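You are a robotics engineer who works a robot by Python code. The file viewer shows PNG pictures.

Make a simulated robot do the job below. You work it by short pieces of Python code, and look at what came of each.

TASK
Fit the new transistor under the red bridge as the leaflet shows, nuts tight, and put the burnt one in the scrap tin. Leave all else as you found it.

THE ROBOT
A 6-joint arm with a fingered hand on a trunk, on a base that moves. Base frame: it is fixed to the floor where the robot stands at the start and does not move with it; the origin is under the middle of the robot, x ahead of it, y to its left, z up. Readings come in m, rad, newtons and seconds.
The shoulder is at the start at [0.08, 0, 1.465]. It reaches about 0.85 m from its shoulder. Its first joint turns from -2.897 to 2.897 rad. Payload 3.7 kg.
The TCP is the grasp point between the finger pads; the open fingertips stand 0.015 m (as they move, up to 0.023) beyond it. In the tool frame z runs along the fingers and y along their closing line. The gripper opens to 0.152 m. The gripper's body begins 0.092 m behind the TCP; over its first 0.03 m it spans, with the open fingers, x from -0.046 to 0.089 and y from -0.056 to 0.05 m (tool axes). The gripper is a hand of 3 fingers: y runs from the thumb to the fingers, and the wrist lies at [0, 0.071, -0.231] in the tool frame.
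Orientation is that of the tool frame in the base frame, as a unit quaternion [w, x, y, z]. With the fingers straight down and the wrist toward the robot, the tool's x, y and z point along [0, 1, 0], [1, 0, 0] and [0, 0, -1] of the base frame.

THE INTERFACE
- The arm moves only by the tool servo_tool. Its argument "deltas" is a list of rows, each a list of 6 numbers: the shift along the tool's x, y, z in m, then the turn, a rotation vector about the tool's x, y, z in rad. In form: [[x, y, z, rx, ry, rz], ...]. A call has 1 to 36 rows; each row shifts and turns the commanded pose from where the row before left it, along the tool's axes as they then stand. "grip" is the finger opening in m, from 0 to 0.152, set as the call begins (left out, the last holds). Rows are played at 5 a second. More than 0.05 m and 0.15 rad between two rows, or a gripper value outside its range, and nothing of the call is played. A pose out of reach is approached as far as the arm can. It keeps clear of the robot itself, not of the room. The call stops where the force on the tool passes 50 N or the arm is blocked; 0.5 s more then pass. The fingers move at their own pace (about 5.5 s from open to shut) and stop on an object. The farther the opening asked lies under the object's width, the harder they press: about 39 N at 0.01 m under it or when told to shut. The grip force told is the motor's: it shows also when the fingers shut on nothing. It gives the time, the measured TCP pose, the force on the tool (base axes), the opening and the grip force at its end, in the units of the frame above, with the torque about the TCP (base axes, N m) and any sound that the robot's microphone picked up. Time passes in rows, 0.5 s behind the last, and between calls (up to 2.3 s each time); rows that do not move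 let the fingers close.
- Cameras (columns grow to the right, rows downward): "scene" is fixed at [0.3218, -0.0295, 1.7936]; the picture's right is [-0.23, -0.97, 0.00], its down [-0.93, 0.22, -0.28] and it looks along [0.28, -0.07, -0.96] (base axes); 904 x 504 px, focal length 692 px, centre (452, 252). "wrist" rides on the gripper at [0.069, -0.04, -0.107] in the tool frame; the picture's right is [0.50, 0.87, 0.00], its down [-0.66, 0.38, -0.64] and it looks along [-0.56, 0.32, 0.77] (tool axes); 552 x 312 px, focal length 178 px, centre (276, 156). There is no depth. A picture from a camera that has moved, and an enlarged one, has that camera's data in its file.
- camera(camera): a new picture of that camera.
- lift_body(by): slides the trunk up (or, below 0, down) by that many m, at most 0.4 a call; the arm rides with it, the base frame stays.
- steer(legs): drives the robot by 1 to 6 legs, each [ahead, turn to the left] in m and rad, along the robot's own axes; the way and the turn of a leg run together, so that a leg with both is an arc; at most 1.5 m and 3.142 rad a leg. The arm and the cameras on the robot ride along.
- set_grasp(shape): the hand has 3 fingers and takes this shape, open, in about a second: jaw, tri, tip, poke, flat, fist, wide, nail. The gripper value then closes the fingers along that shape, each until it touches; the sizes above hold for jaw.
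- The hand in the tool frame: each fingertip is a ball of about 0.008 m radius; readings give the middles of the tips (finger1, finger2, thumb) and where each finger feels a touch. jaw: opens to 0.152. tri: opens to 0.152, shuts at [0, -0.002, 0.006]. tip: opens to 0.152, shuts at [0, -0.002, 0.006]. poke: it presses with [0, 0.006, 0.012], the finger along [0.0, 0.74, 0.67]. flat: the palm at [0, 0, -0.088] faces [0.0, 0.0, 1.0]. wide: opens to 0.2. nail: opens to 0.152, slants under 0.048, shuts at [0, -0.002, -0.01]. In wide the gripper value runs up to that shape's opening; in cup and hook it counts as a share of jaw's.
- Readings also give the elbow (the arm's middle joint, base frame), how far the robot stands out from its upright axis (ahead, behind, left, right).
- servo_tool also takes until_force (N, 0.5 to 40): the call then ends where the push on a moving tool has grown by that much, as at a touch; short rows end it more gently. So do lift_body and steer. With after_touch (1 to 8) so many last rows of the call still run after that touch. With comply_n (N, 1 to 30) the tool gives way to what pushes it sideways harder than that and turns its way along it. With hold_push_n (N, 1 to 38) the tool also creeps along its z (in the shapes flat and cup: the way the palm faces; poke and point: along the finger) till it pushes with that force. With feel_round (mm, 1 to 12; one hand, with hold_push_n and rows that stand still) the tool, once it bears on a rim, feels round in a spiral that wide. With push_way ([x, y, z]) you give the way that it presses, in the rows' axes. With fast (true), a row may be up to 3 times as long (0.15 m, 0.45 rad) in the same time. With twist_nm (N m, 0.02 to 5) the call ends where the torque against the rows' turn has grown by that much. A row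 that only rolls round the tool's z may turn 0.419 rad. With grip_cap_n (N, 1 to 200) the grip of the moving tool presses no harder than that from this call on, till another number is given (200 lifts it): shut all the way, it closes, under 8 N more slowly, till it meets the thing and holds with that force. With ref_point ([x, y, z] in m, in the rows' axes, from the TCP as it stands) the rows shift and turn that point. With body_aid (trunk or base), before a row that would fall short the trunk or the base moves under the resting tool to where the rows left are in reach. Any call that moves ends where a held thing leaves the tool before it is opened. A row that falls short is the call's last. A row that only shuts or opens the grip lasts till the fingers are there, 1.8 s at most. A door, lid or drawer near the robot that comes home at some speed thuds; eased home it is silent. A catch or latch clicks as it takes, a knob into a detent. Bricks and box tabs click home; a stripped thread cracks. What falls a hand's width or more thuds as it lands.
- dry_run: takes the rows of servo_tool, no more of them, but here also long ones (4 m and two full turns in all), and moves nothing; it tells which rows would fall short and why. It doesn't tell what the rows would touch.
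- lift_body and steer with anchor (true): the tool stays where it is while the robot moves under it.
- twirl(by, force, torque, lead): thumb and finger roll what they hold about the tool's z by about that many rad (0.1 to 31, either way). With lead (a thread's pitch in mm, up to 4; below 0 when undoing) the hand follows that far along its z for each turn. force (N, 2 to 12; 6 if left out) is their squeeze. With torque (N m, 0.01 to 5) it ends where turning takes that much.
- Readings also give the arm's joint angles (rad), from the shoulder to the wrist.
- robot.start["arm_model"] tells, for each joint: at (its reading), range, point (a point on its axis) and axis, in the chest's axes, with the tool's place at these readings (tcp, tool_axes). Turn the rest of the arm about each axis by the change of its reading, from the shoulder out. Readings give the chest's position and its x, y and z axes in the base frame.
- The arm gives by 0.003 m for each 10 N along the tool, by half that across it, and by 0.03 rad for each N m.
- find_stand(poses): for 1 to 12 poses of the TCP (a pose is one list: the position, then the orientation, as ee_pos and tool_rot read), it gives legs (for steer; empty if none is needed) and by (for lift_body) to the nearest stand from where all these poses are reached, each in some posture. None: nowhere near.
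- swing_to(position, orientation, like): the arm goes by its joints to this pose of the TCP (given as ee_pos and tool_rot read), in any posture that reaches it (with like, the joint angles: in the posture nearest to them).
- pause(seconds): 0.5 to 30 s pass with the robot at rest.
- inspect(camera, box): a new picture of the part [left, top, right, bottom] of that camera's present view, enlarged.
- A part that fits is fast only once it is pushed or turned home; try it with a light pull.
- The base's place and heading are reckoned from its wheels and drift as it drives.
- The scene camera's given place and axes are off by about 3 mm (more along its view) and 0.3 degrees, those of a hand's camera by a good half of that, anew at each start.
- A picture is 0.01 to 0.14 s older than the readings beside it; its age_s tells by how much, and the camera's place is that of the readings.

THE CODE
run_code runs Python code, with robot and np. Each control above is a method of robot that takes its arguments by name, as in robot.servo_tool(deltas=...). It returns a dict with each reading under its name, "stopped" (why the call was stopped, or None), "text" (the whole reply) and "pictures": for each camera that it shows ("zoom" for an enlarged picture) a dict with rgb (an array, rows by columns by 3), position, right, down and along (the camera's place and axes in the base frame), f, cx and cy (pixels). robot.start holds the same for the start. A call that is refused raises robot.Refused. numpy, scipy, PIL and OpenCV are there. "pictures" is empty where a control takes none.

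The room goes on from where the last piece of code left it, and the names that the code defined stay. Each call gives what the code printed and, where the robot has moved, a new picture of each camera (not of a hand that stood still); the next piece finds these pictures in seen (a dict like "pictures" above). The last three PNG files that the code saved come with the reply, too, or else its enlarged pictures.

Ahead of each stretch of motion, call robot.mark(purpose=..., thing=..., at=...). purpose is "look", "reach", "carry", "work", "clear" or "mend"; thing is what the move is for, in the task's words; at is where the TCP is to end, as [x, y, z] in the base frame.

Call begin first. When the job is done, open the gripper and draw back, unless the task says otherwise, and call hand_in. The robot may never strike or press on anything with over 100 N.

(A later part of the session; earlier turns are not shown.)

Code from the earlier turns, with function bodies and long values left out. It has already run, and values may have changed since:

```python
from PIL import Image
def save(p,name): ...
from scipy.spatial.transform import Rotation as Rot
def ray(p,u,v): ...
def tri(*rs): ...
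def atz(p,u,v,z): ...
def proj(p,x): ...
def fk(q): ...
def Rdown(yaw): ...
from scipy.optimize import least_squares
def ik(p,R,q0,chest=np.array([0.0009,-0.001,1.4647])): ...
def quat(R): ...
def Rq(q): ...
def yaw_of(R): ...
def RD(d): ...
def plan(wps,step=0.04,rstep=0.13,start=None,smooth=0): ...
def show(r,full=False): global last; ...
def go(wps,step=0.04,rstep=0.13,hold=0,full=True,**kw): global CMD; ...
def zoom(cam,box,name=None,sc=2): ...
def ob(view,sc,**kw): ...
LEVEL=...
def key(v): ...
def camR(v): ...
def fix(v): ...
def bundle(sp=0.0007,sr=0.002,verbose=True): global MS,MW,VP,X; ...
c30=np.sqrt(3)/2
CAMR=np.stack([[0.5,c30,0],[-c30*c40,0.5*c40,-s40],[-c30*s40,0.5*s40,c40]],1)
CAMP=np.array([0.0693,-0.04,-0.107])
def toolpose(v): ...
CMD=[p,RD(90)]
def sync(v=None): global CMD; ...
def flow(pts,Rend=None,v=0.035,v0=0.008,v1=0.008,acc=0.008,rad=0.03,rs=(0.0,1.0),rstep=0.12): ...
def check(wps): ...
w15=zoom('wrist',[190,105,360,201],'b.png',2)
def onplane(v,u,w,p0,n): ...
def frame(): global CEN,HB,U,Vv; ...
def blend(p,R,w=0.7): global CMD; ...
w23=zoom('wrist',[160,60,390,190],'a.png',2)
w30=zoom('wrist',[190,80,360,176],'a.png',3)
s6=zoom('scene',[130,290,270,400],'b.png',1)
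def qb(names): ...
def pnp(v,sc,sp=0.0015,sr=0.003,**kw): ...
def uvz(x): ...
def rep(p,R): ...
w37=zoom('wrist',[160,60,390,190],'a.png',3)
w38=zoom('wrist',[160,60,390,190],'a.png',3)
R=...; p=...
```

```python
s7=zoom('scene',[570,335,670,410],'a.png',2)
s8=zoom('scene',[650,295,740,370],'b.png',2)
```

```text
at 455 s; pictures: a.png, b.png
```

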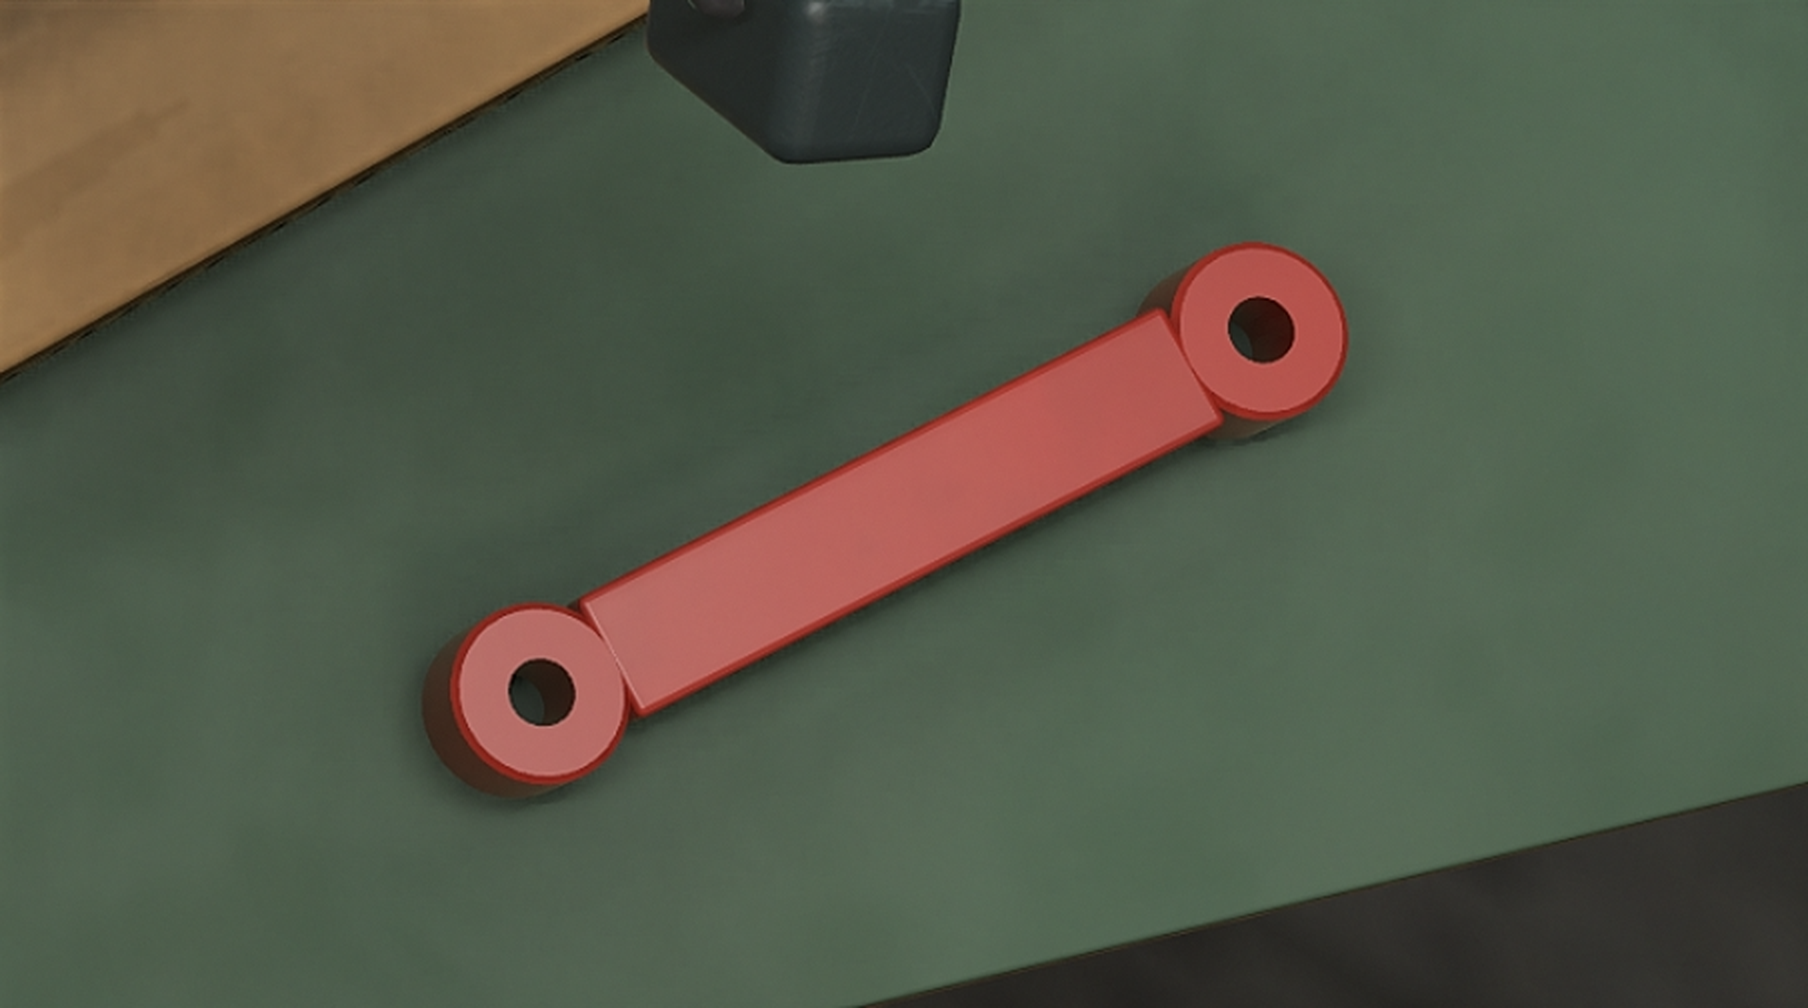

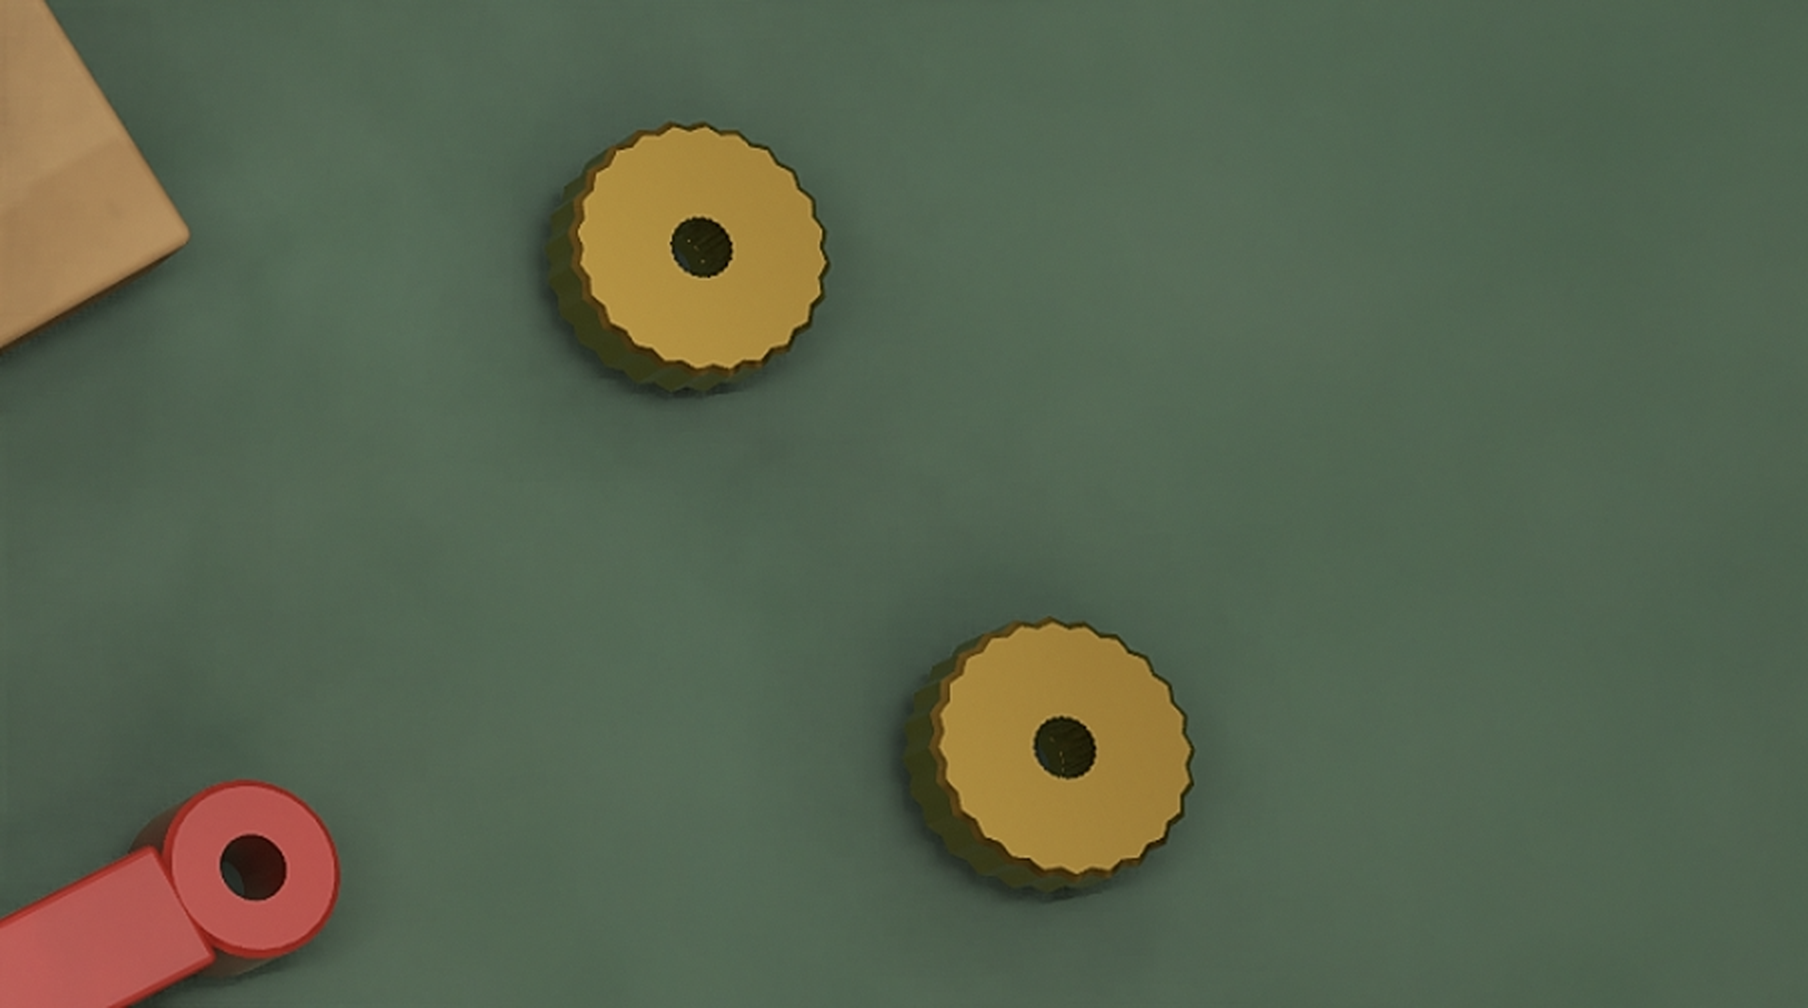

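```python
ob(s7,2,pR=(1261,330),pL=(542,692));ob(w23,2,pR=(259,451),pL=(839,472));LEVEL.append(['pR','pL'])
ob(s8,2,n1=(701,247),n2=(1065,747));ob(w15,2,n2=(531,344))
qb(['pR','pL','n2','holeR','dot'])
d=X['pL']-X['pR'];print(np.linalg.norm(d));HP=np.degrees(np.arctan2(d[1],d[0]));print(HP)
Up=d/np.linalg.norm(d);Vp=np.array([Up[1],-Up[0],0]);BC=(X['pL']+X['pR'])/2
g=BC-0.0045*Vp
p=CMD[0].copy()
robot.mark(purpose='clear',thing='new transistor',at=[p[0],p[1],p[2]-0.001])
r=go([(p+[0,0,-0.001],None)],hold=2,grip=0.034)
p=CMD[0].copy()
wps=flow([(p[0],p[1],0.885),(g[0],g[1],0.875),(g[0],g[1],0.808)],HP-30,rad=0.03,v=0.03,rs=(0.25,0.8))
assert check(wps)
robot.mark(purpose='reach',thing='red bridge',at=[g[0],g[1],0.7905])
r=go(wps)
w40=zoom('wrist',[160,80,390,210],'a.png',3)
s9=zoom('scene',[500,255,620,339],'b.png',2)
print(toolpose(w40))
```

```text
cost 62.0950648798262 wrist [ 1.9942  0.8482  1.3124  3.2282 -1.9457 -2.1077] sd [0.2507 1.2869 1.4792 1.3194 1.2856 1.2834] 
scene [ 0.7718  0.1467 -2.5665  0.6185  2.3105 -1.9953]
dot [ 0.471  -0.2373  0.8332] [0.4 0.3 2. ]
holeR [ 0.5107 -0.2721  0.851 ] [0.5 0.4 2. ]
pR [ 0.3876 -0.3358  0.7996] [0.5 0.5 2.1]
pL [ 0.3686 -0.2501  0.7995] [0.5 0.4 2.1]
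n2 [ 0.3802 -0.4265  0.7949] [0.6 0.5 2.1]

0.08780099422324629
102.49390239103153
t: 456.5
ee_pos: [0.498, -0.23, 0.8338]
tool_rot: [0.001, 0.108, 0.994, -0.001]
wrist_force: [0.4, -0.4, 0.2]
mean force: [0.56, -0.21, -0.09]
ft_torque: [0.04, -0.01, 0.01]
width: 0.0304
finger_force: 0.0
shape: nail
fingertips: [[0.0209, 0.0118, -0.0097], [-0.0219, 0.0129, -0.009], [0.0003, -0.0249, -0.0104]]
joint angles: [0.356, 0.513, 0.0, 1.264, -0.693, -1.639, -1.81]
elbow: [0.2687, -0.0681, 1.0455]
joints allow a turn about the tool's z of: [0.873, -1.047]
trunk travel left (down, up): [-0.686, 0.154]
robot x, y, heading: [0.0006, -0.003, -0.0]
stands out: [0.576, 0.268, 0.304, 0.31]
chest position: [0.0002, 0.0004, 1.3255]
chest axes: [[1.0, -0.0001, 0.0], [0.0001, 1.0, 0.0001], [0.0, -0.0001, 1.0]]
>> t 456.5 pos [ 0.498  -0.23    0.8338] yaw 77.60 z [ 0.0018 -0.0022 -1.    ] cmd-meas mm [2.273  0.3364 0.1654] F [0.4, -0.4, 0.2] w 0.0304 ff 0.0 stop None
rows 12 worst 0.0 qmin [ 0.3556  0.2739  0.      1.2811 -0.6996 -1.7749 -2.0916] qmax [ 0.6249  0.5291  0.      1.7032 -0.6563 -1.5688 -1.822 ]
t: 459.4
ee_pos: [0.3735, -0.2948, 0.8068]
tool_rot: [-0.002, 0.156, 0.988, -0.002]
wrist_force: [-0.9, 0.4, 0.0]
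ft_torque: [0.03, -0.03, -0.02]
width: 0.0338
finger_force: 0.1
shape: nail
fingertips: [[0.0229, 0.0137, -0.0099], [-0.0221, 0.0127, -0.01], [0.0003, -0.0249, -0.0104]]
joint angles: [0.621, 0.278, 0.0, 1.546, -0.663, -1.578, -1.97]
elbow: [0.1853, -0.0736, 1.0098]
joints allow a turn about the tool's z of: [0.698, -0.873]
trunk travel left (down, up): [-0.686, 0.154]
robot x, y, heading: [0.0006, -0.003, -0.0]
stands out: [0.454, 0.268, 0.304, 0.373]
chest position: [0.0003, 0.0004, 1.3255]
chest axes: [[1.0, 0.0, -0.0001], [0.0, 1.0, 0.0001], [0.0001, -0.0001, 1.0]]
>> t 459.4 pos [ 0.3735 -0.2948  0.8068] yaw 72.06 z [-0.0046 -0.0033 -1.    ] cmd-meas mm [0.2399 0.8784 1.2   ] F [-0.9, 0.4, 0.0] w 0.0338 ff 0.1 stop None
(array([ 0.3751, -0.294 ,  0.8084]), array([[-0.9512,  0.3084, -0.004 ],
       [ 0.3084,  0.9513, -0.0006],
       [ 0.0036, -0.0018, -1.    ]]))
at 459 s; pictures: scene, wrist, a.png, b.png
```

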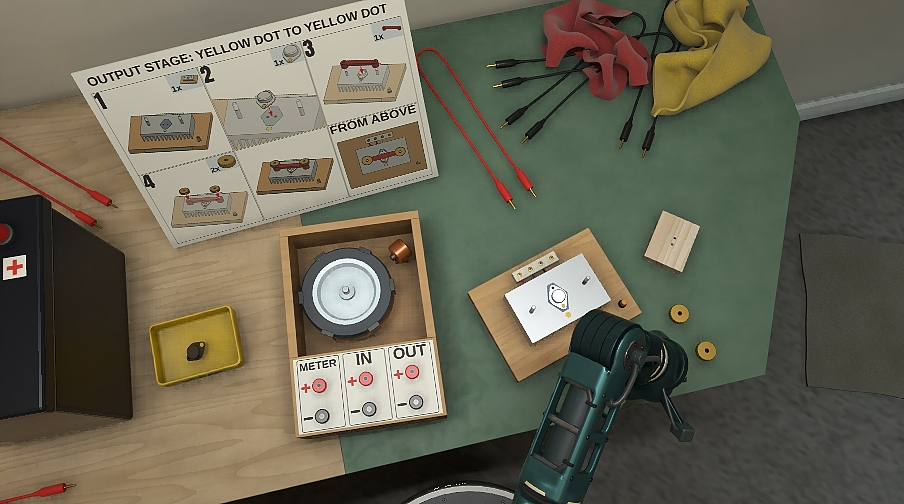

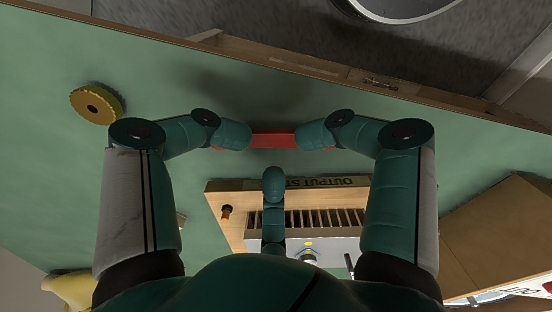

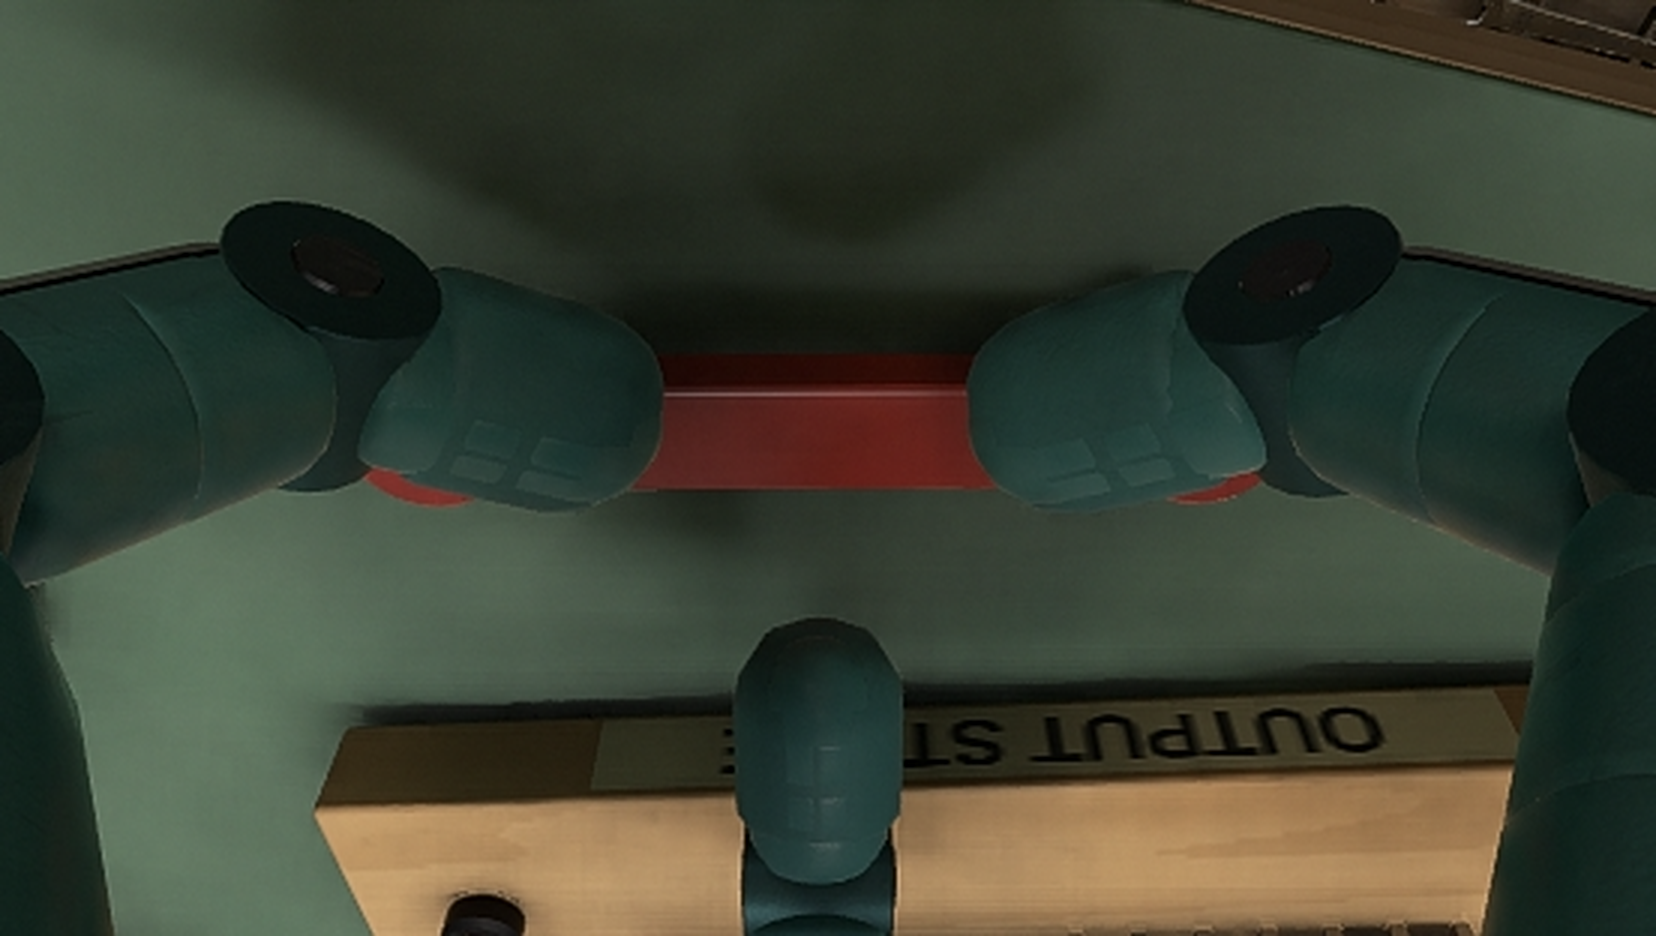

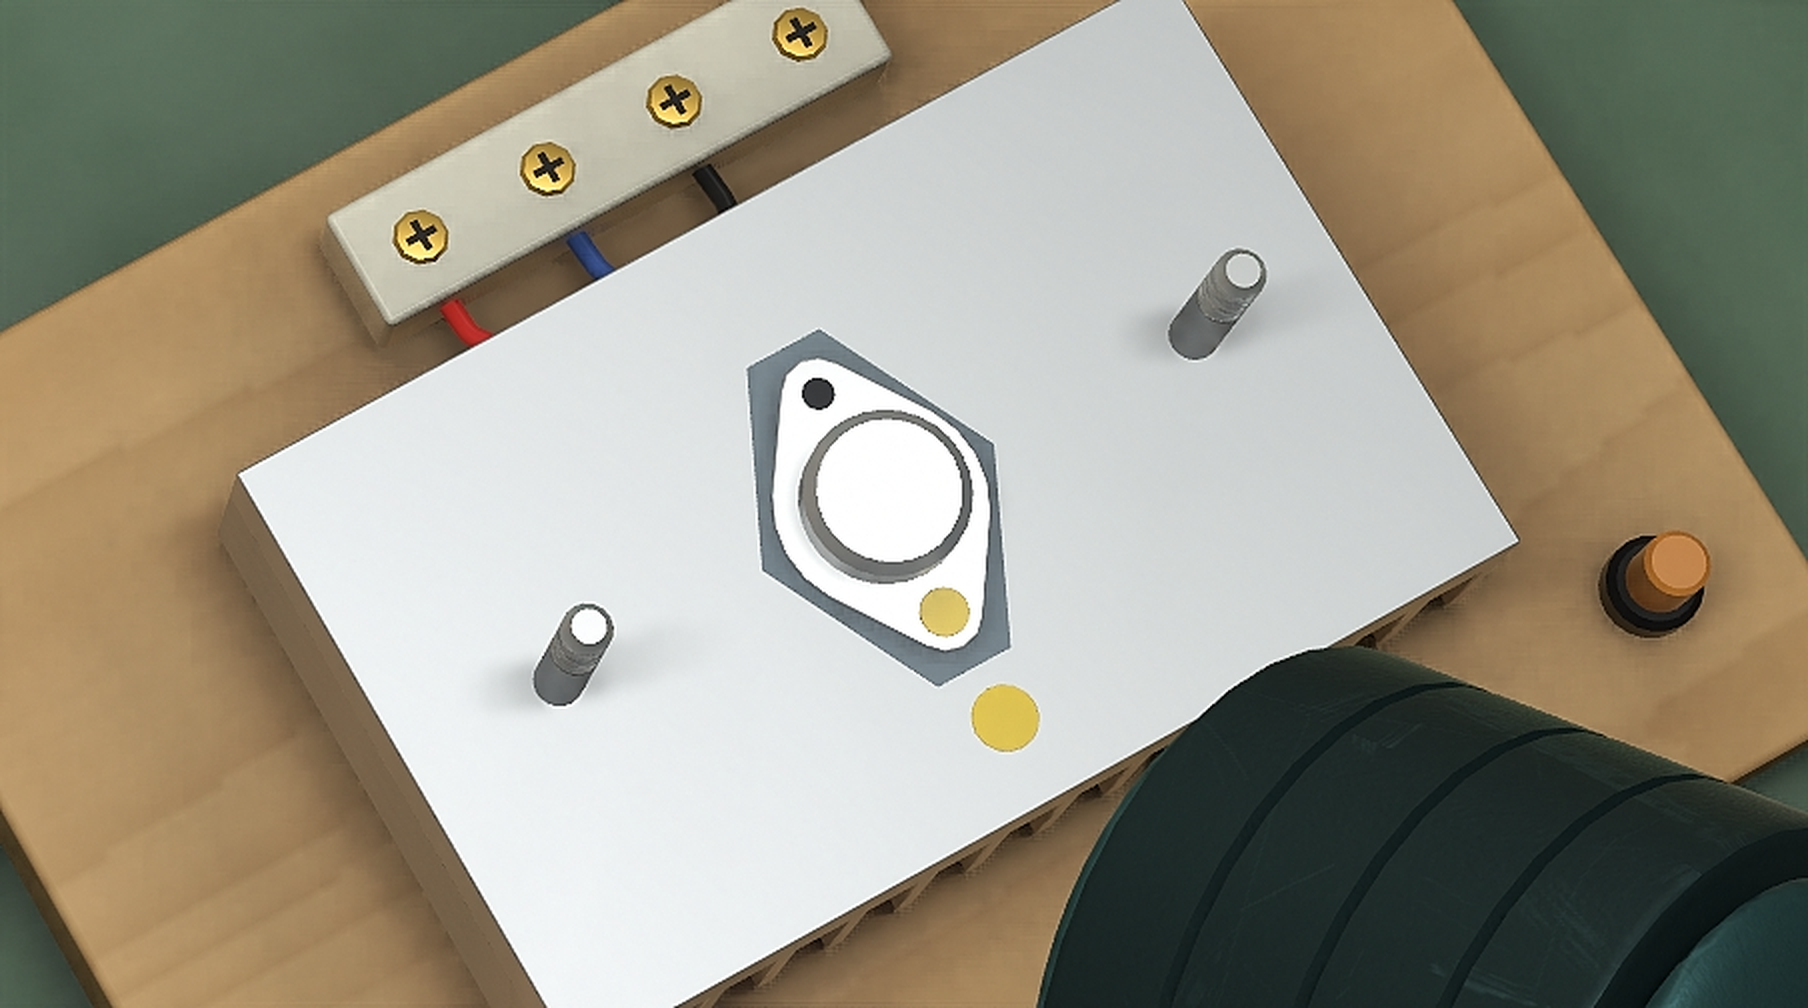

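```python
p,R=toolpose(w40);F=fix(w40)
a=atz(F,816/3,394/3,0.7996);b=atz(F,816/3,489/3,0.7996);print(((a+b)/2-p)@Vp,np.linalg.norm(a-b),(BC-p)@Vp)
y0=((a+b)/2-p)@Vp
t=CMD[0]+(y0-0.0045)*Vp*0.8
r=go([((t[0],t[1],0.800),HP-30+0.2,0.005),((t[0],t[1],0.7892),HP-30+0.2,0.004)],until_force=4,full=False)
w41=zoom('wrist',[190,110,360,206],'a.png',3)
print(toolpose(w41))
```

```text
0.0026859378675532174 0.012643704386232807 0.0031566481153400268
>> t 460.7 pos [ 0.3693 -0.293   0.7884] yaw 72.51 z [-0.0062 -0.0011 -1.    ] cmd-meas mm [ 3.023  -1.2356  0.8   ] F [0.3, 0.5, -0.2] w 0.0338 ff 0.0 stop None
(array([ 0.3693, -0.292 ,  0.7896]), array([[-0.9543,  0.2989, -0.0046],
       [ 0.2989,  0.9543, -0.0015],
       [ 0.0039, -0.0028, -1.    ]]))
at 461 s; pictures: scene, wrist, a.png
```

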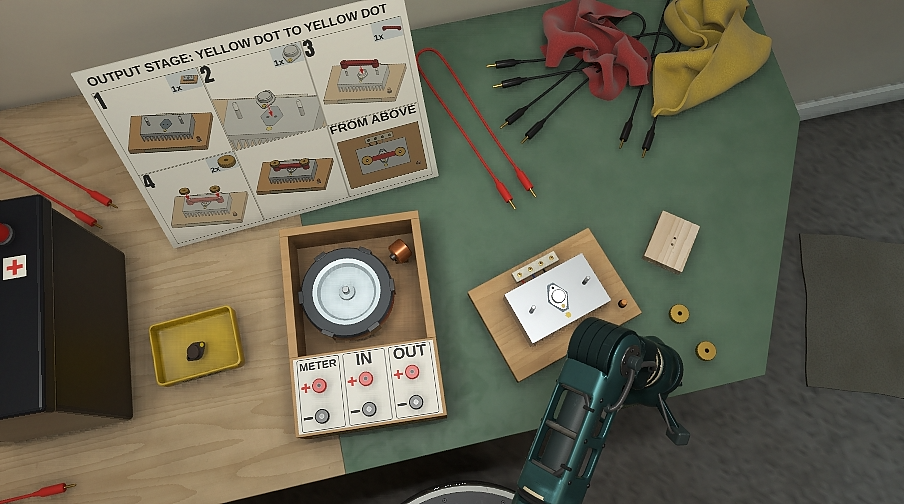

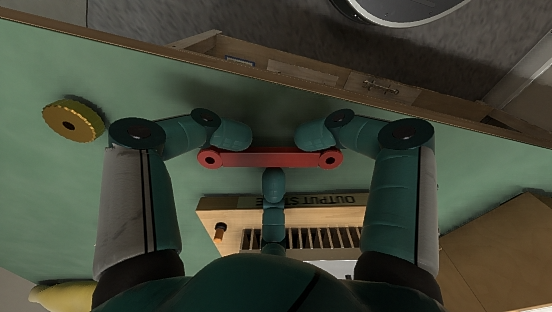

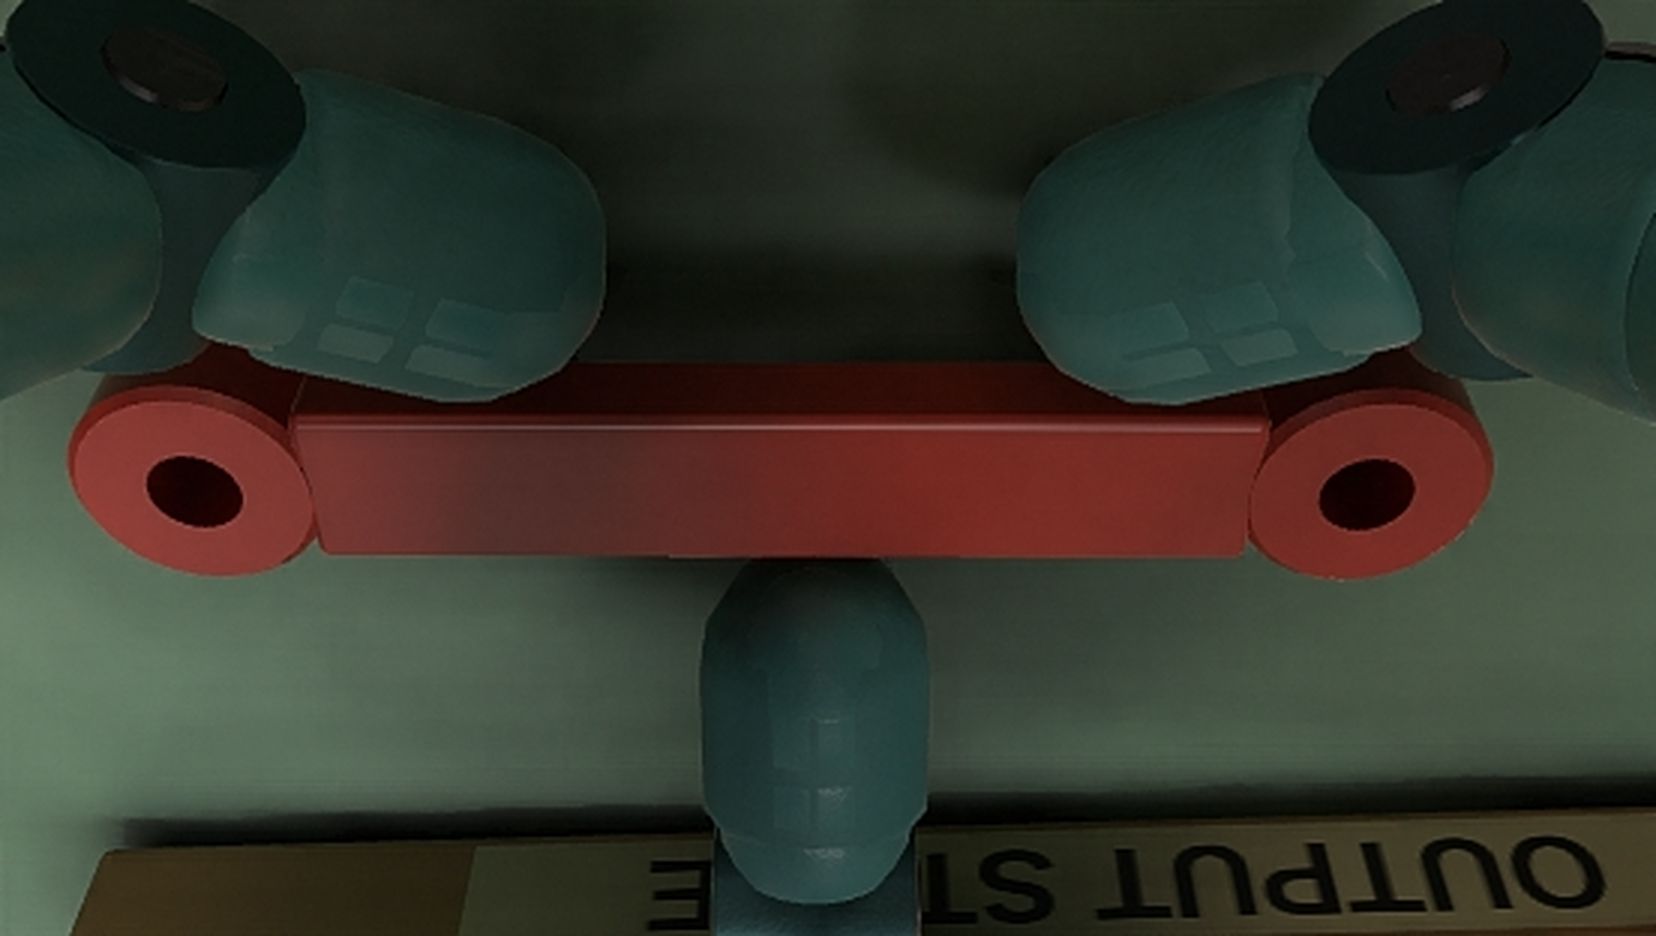

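```python
p,R=pnp(w41,3,pR=(194,491),pL=(1366,495))
print((BC-p)@Up,(BC-p)@Vp,BC[2]-p[2])
t=CMD[0]+0.7*(((BC-p)@Vp-0.0048)*Vp+((BC-p)@Up)*Up)+[0,0,(BC[2]-p[2])-0.0103]
r=go([(t,None)],hold=5,grip=0.0,grip_cap_n=10)
w42=zoom('wrist',[190,110,360,206],'a.png',3)
print(toolpose(w42))
```

```text
pnp rms px 0.01 tool [ 0.3704 -0.2921  0.7908] yaw 72.60 z [-0.0038 -0.0014 -1.    ] CMD [ 0.3723 -0.2942  0.7892]
-0.0025558385260795896 0.007370684602959806 0.008745641776451873
t: 462.3
ee_pos: [0.3713, -0.2948, 0.7875]
tool_rot: [-0.003, 0.152, 0.988, -0.001]
wrist_force: [-0.5, -0.7, 0.3]
mean force: [0.01, 0.19, 0.08]
ft_torque: [0.0, 0.01, -0.02]
width: 0.0174
finger_force: 9.8
shape: nail
fingertips: [[0.0113, 0.0065, -0.0122], [-0.0166, 0.0079, -0.0099], [0.0001, -0.0152, -0.0121]]
touch: [[0.006, 0.0097, -0.0108], [-0.0112, 0.0063, -0.0113], [-0.0053, -0.0114, -0.0116]]
joint angles: [0.625, 0.267, 0.0, 1.485, -0.661, -1.511, -1.937]
elbow: [0.1798, -0.0728, 1.0039]
joints allow a turn about the tool's z of: [0.873, -0.873]
trunk travel left (down, up): [-0.686, 0.154]
robot x, y, heading: [0.0006, -0.003, -0.0]
stands out: [0.45, 0.268, 0.304, 0.367]
chest position: [0.0002, 0.0004, 1.3255]
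chest axes: [[1.0, 0.0, 0.0], [0.0, 1.0, 0.0001], [0.0, -0.0001, 1.0]]
>> t 462.3 pos [ 0.3713 -0.2948  0.7875] yaw 72.51 z [-0.0062 -0.0011 -1.    ] cmd-meas mm [ 3.167  -0.793   0.1468] F [-0.5, -0.7, 0.3] w 0.0174 ff 9.8 stop None
(array([ 0.3706, -0.2936,  0.7879]), array([[-0.9541,  0.2994, -0.0046],
       [ 0.2994,  0.9541, -0.0002],
       [ 0.0043, -0.0016, -1.    ]]))
at 462 s; pictures: scene, wrist, a.png
```

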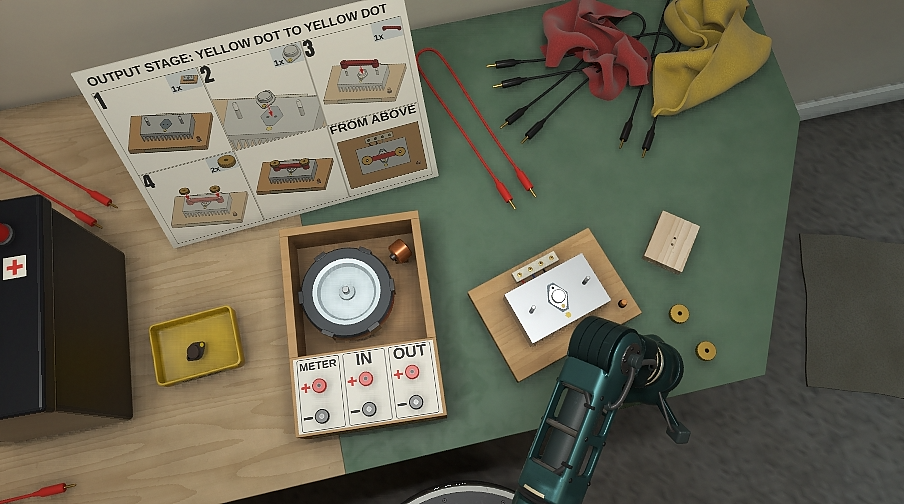

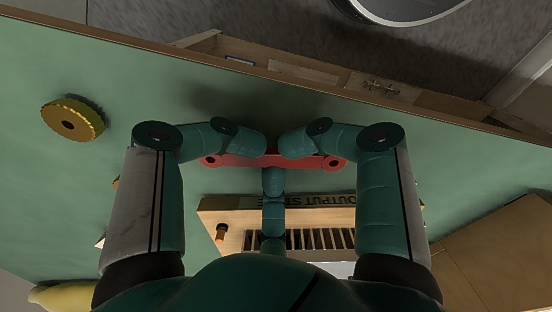

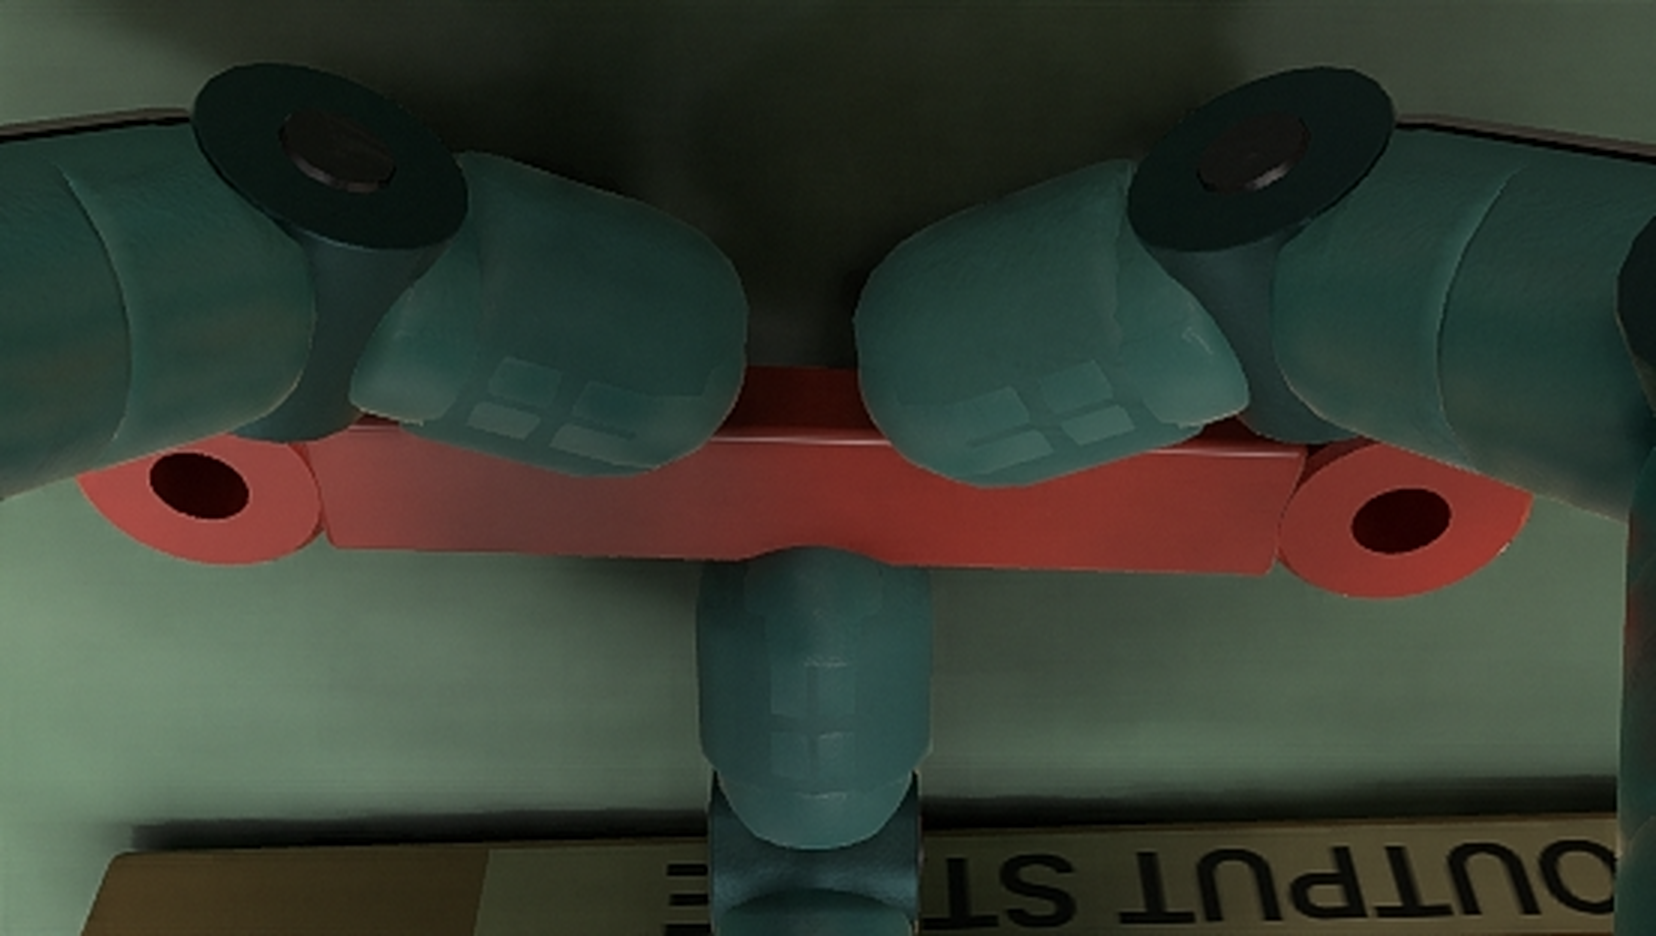

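```python
from scipy.ndimage import map_coordinates,gaussian_filter
import cv2
def toolcam(v):
    R=CAMR@Rot.from_rotvec(MW[3:]).as_matrix();o=dict(v);o.update(position=CAMP+CAMR@MW[:3],right=R[:,0],down=R[:,1],along=R[:,2]);return o
def projs(c,P):
    d=(P-c['position'])@np.stack([c['right'],c['down'],c['along']],1);return d[:,:2]/d[:,2:]*c['f']+[c['cx'],c['cy']]
RB0=np.stack([[0.5,c30,0],[-c30,0.5,0],[0,0,1.]],1)  # bridge x=U,y=V,z=down in tool axes
HALF=np.linalg.norm(X['studL']-X['studR'])/2
def bmodel(dim):
    rh,rt,yf,zb=dim;P=[];N=[];G=[]
    for s in (-1,1):
        for a in np.radians(np.arange(0,360,12)):
            n=np.array([np.cos(a),np.sin(a),0]);P.append([s*HALF,0,0]+rh*n);N.append(n);G.append(0)
        for a in np.radians(np.arange(50,131,8)):
            n=np.array([np.cos(a),np.sin(a),0]);P.append([s*HALF,0,0.0004]+rt*n);N.append(-n);G.append(1)
        for x in np.arange(0.012,0.032,0.002): P.append([s*x,yf,0.0002]);N.append([0,-1,0]);G.append(2)
    for x in np.arange(-0.002,0.0021,0.0004): P.append([x,-0.0068,zb]);N.append([0,1,0]);G.append(3)
    return np.array(P,float),np.array(N,float),np.array(G)
def edges(v,uv,nn,w,G):
    im=v['rgb'].astype(float);red=im[...,0]-im[...,1];Rr=im[...,0]
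    ts=np.arange(-w,w+.01,0.1);out=[]
    for (u,n,g) in zip(uv,nn,G):
        q=u[None]+ts[:,None]*n[None]-0.5+OFFS
        pr=map_coordinates(Rr if g==0 else red,[q[:,1],q[:,0]],order=1)
        gr=np.gradient(gaussian_filter(pr,6));i=np.argmax(gr);out.append((ts[i],gr[i]))
    return np.array(out)
OFFS=0.0
def bfit(v,x0,dim,fitdim=False,free=(0,1,2,3,4,5),name=None):
    c=toolcam(v);x=np.array(x0,float);dim=np.array(dim,float);free=list(free)
    def pr(x,dim):
        P,N,G=bmodel(dim);R=RB0@Rot.from_rotvec(x[3:]).as_matrix()
        a=projs(c,P@R.T+x[:3]);b=projs(c,(P+N*1e-4)@R.T+x[:3]);T=np.cross(N,[0,0,1.]);t=projs(c,(P+T*1e-4)@R.T+x[:3])-a
        n=np.stack([-t[:,1],t[:,0]],1);n*=np.sign((n*(b-a)).sum(1))[:,None];n/=np.linalg.norm(n,axis=1)[:,None];return a,n,G
    for w in (7,5,3,3):
        a,n,G=pr(x,dim);e=edges(v,a,n,w,G);tg=a+e[:,:1]*n;ok=e[:,1]>0.3
        def f(z):
            xx=x.copy();xx[free]=z[:len(free)];dd=z[len(free):] if fitdim else dim
            return (((pr(xx,dd)[0]-tg)*n).sum(1))[ok]
        s=least_squares(f,np.r_[x[free],dim] if fitdim else x[free],x_scale=1e-3,loss='soft_l1',f_scale=0.3)
        x[free]=s.x[:len(free)]
        if fitdim: dim=s.x[len(free):]
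    print('fit rms',np.sqrt(np.mean(s.fun**2)).round(2),'n',ok.sum(),'pos(UVz) mm',RB0.T@x[:3]*1000,'roll,pitch,yaw deg',np.degrees(x[3:]),'dim',dim*1000,[np.round(np.mean(s.fun[G[ok]==k]),2) for k in range(4)])
    if name:
        im=cv2.resize(v['rgb'],None,fx=3,fy=3,interpolation=cv2.INTER_CUBIC)
        for q in pr(x,dim)[0]: cv2.circle(im,(int(q[0]*3),int(q[1]*3)),2,(0,255,255),-1)
        Image.fromarray(im).save(name)
    return x,dim
p,R=toolpose(w41)
Rb=R.T@np.stack([Up,Vp,[0,0,-1.]],1);x0=np.r_[R.T@(BC-p),Rot.from_matrix(RB0.T@Rb).as_rotvec()]
x41,DIM=bfit(w41,x0,[0.0036,0.0097,0.0066,0.0078],True,(0,1,2,5),'b.png')
bfit(w41,x41,DIM)
x0=x41.copy();x0[:3]+=RB0@[0.0014,-0.0015,-0.003];x0[5]+=0.04
x42,_=bfit(w42,x0,DIM,name='a.png')
```

```text
fit rms 0.1 n 113 pos(UVz) mm [-2.5389  7.4851 -8.7092] roll,pitch,yaw deg [-0.23    0.0097  0.0132] dim [3.5018 9.1057 6.5926 7.2882] [np.float64(0.0), np.float64(0.0), np.float64(-0.0), np.float64(-0.0)]
fit rms 0.1 n 113 pos(UVz) mm [-2.5512  7.4845 -8.7163] roll,pitch,yaw deg [-0.1558  0.0429 -0.0169] dim [3.5018 9.1057 6.5926 7.2882] [np.float64(0.0), np.float64(0.01), np.float64(0.01), np.float64(0.01)]
fit rms 0.17 n 113 pos(UVz) mm [ -0.9819   5.8768 -11.6369] roll,pitch,yaw deg [4.9487 0.9884 1.1884] dim [3.5018 9.1057 6.5926 7.2882] [np.float64(0.01), np.float64(0.03), np.float64(-0.0), np.float64(0.32)]
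at 462 s; pictures: b.png, a.png
```

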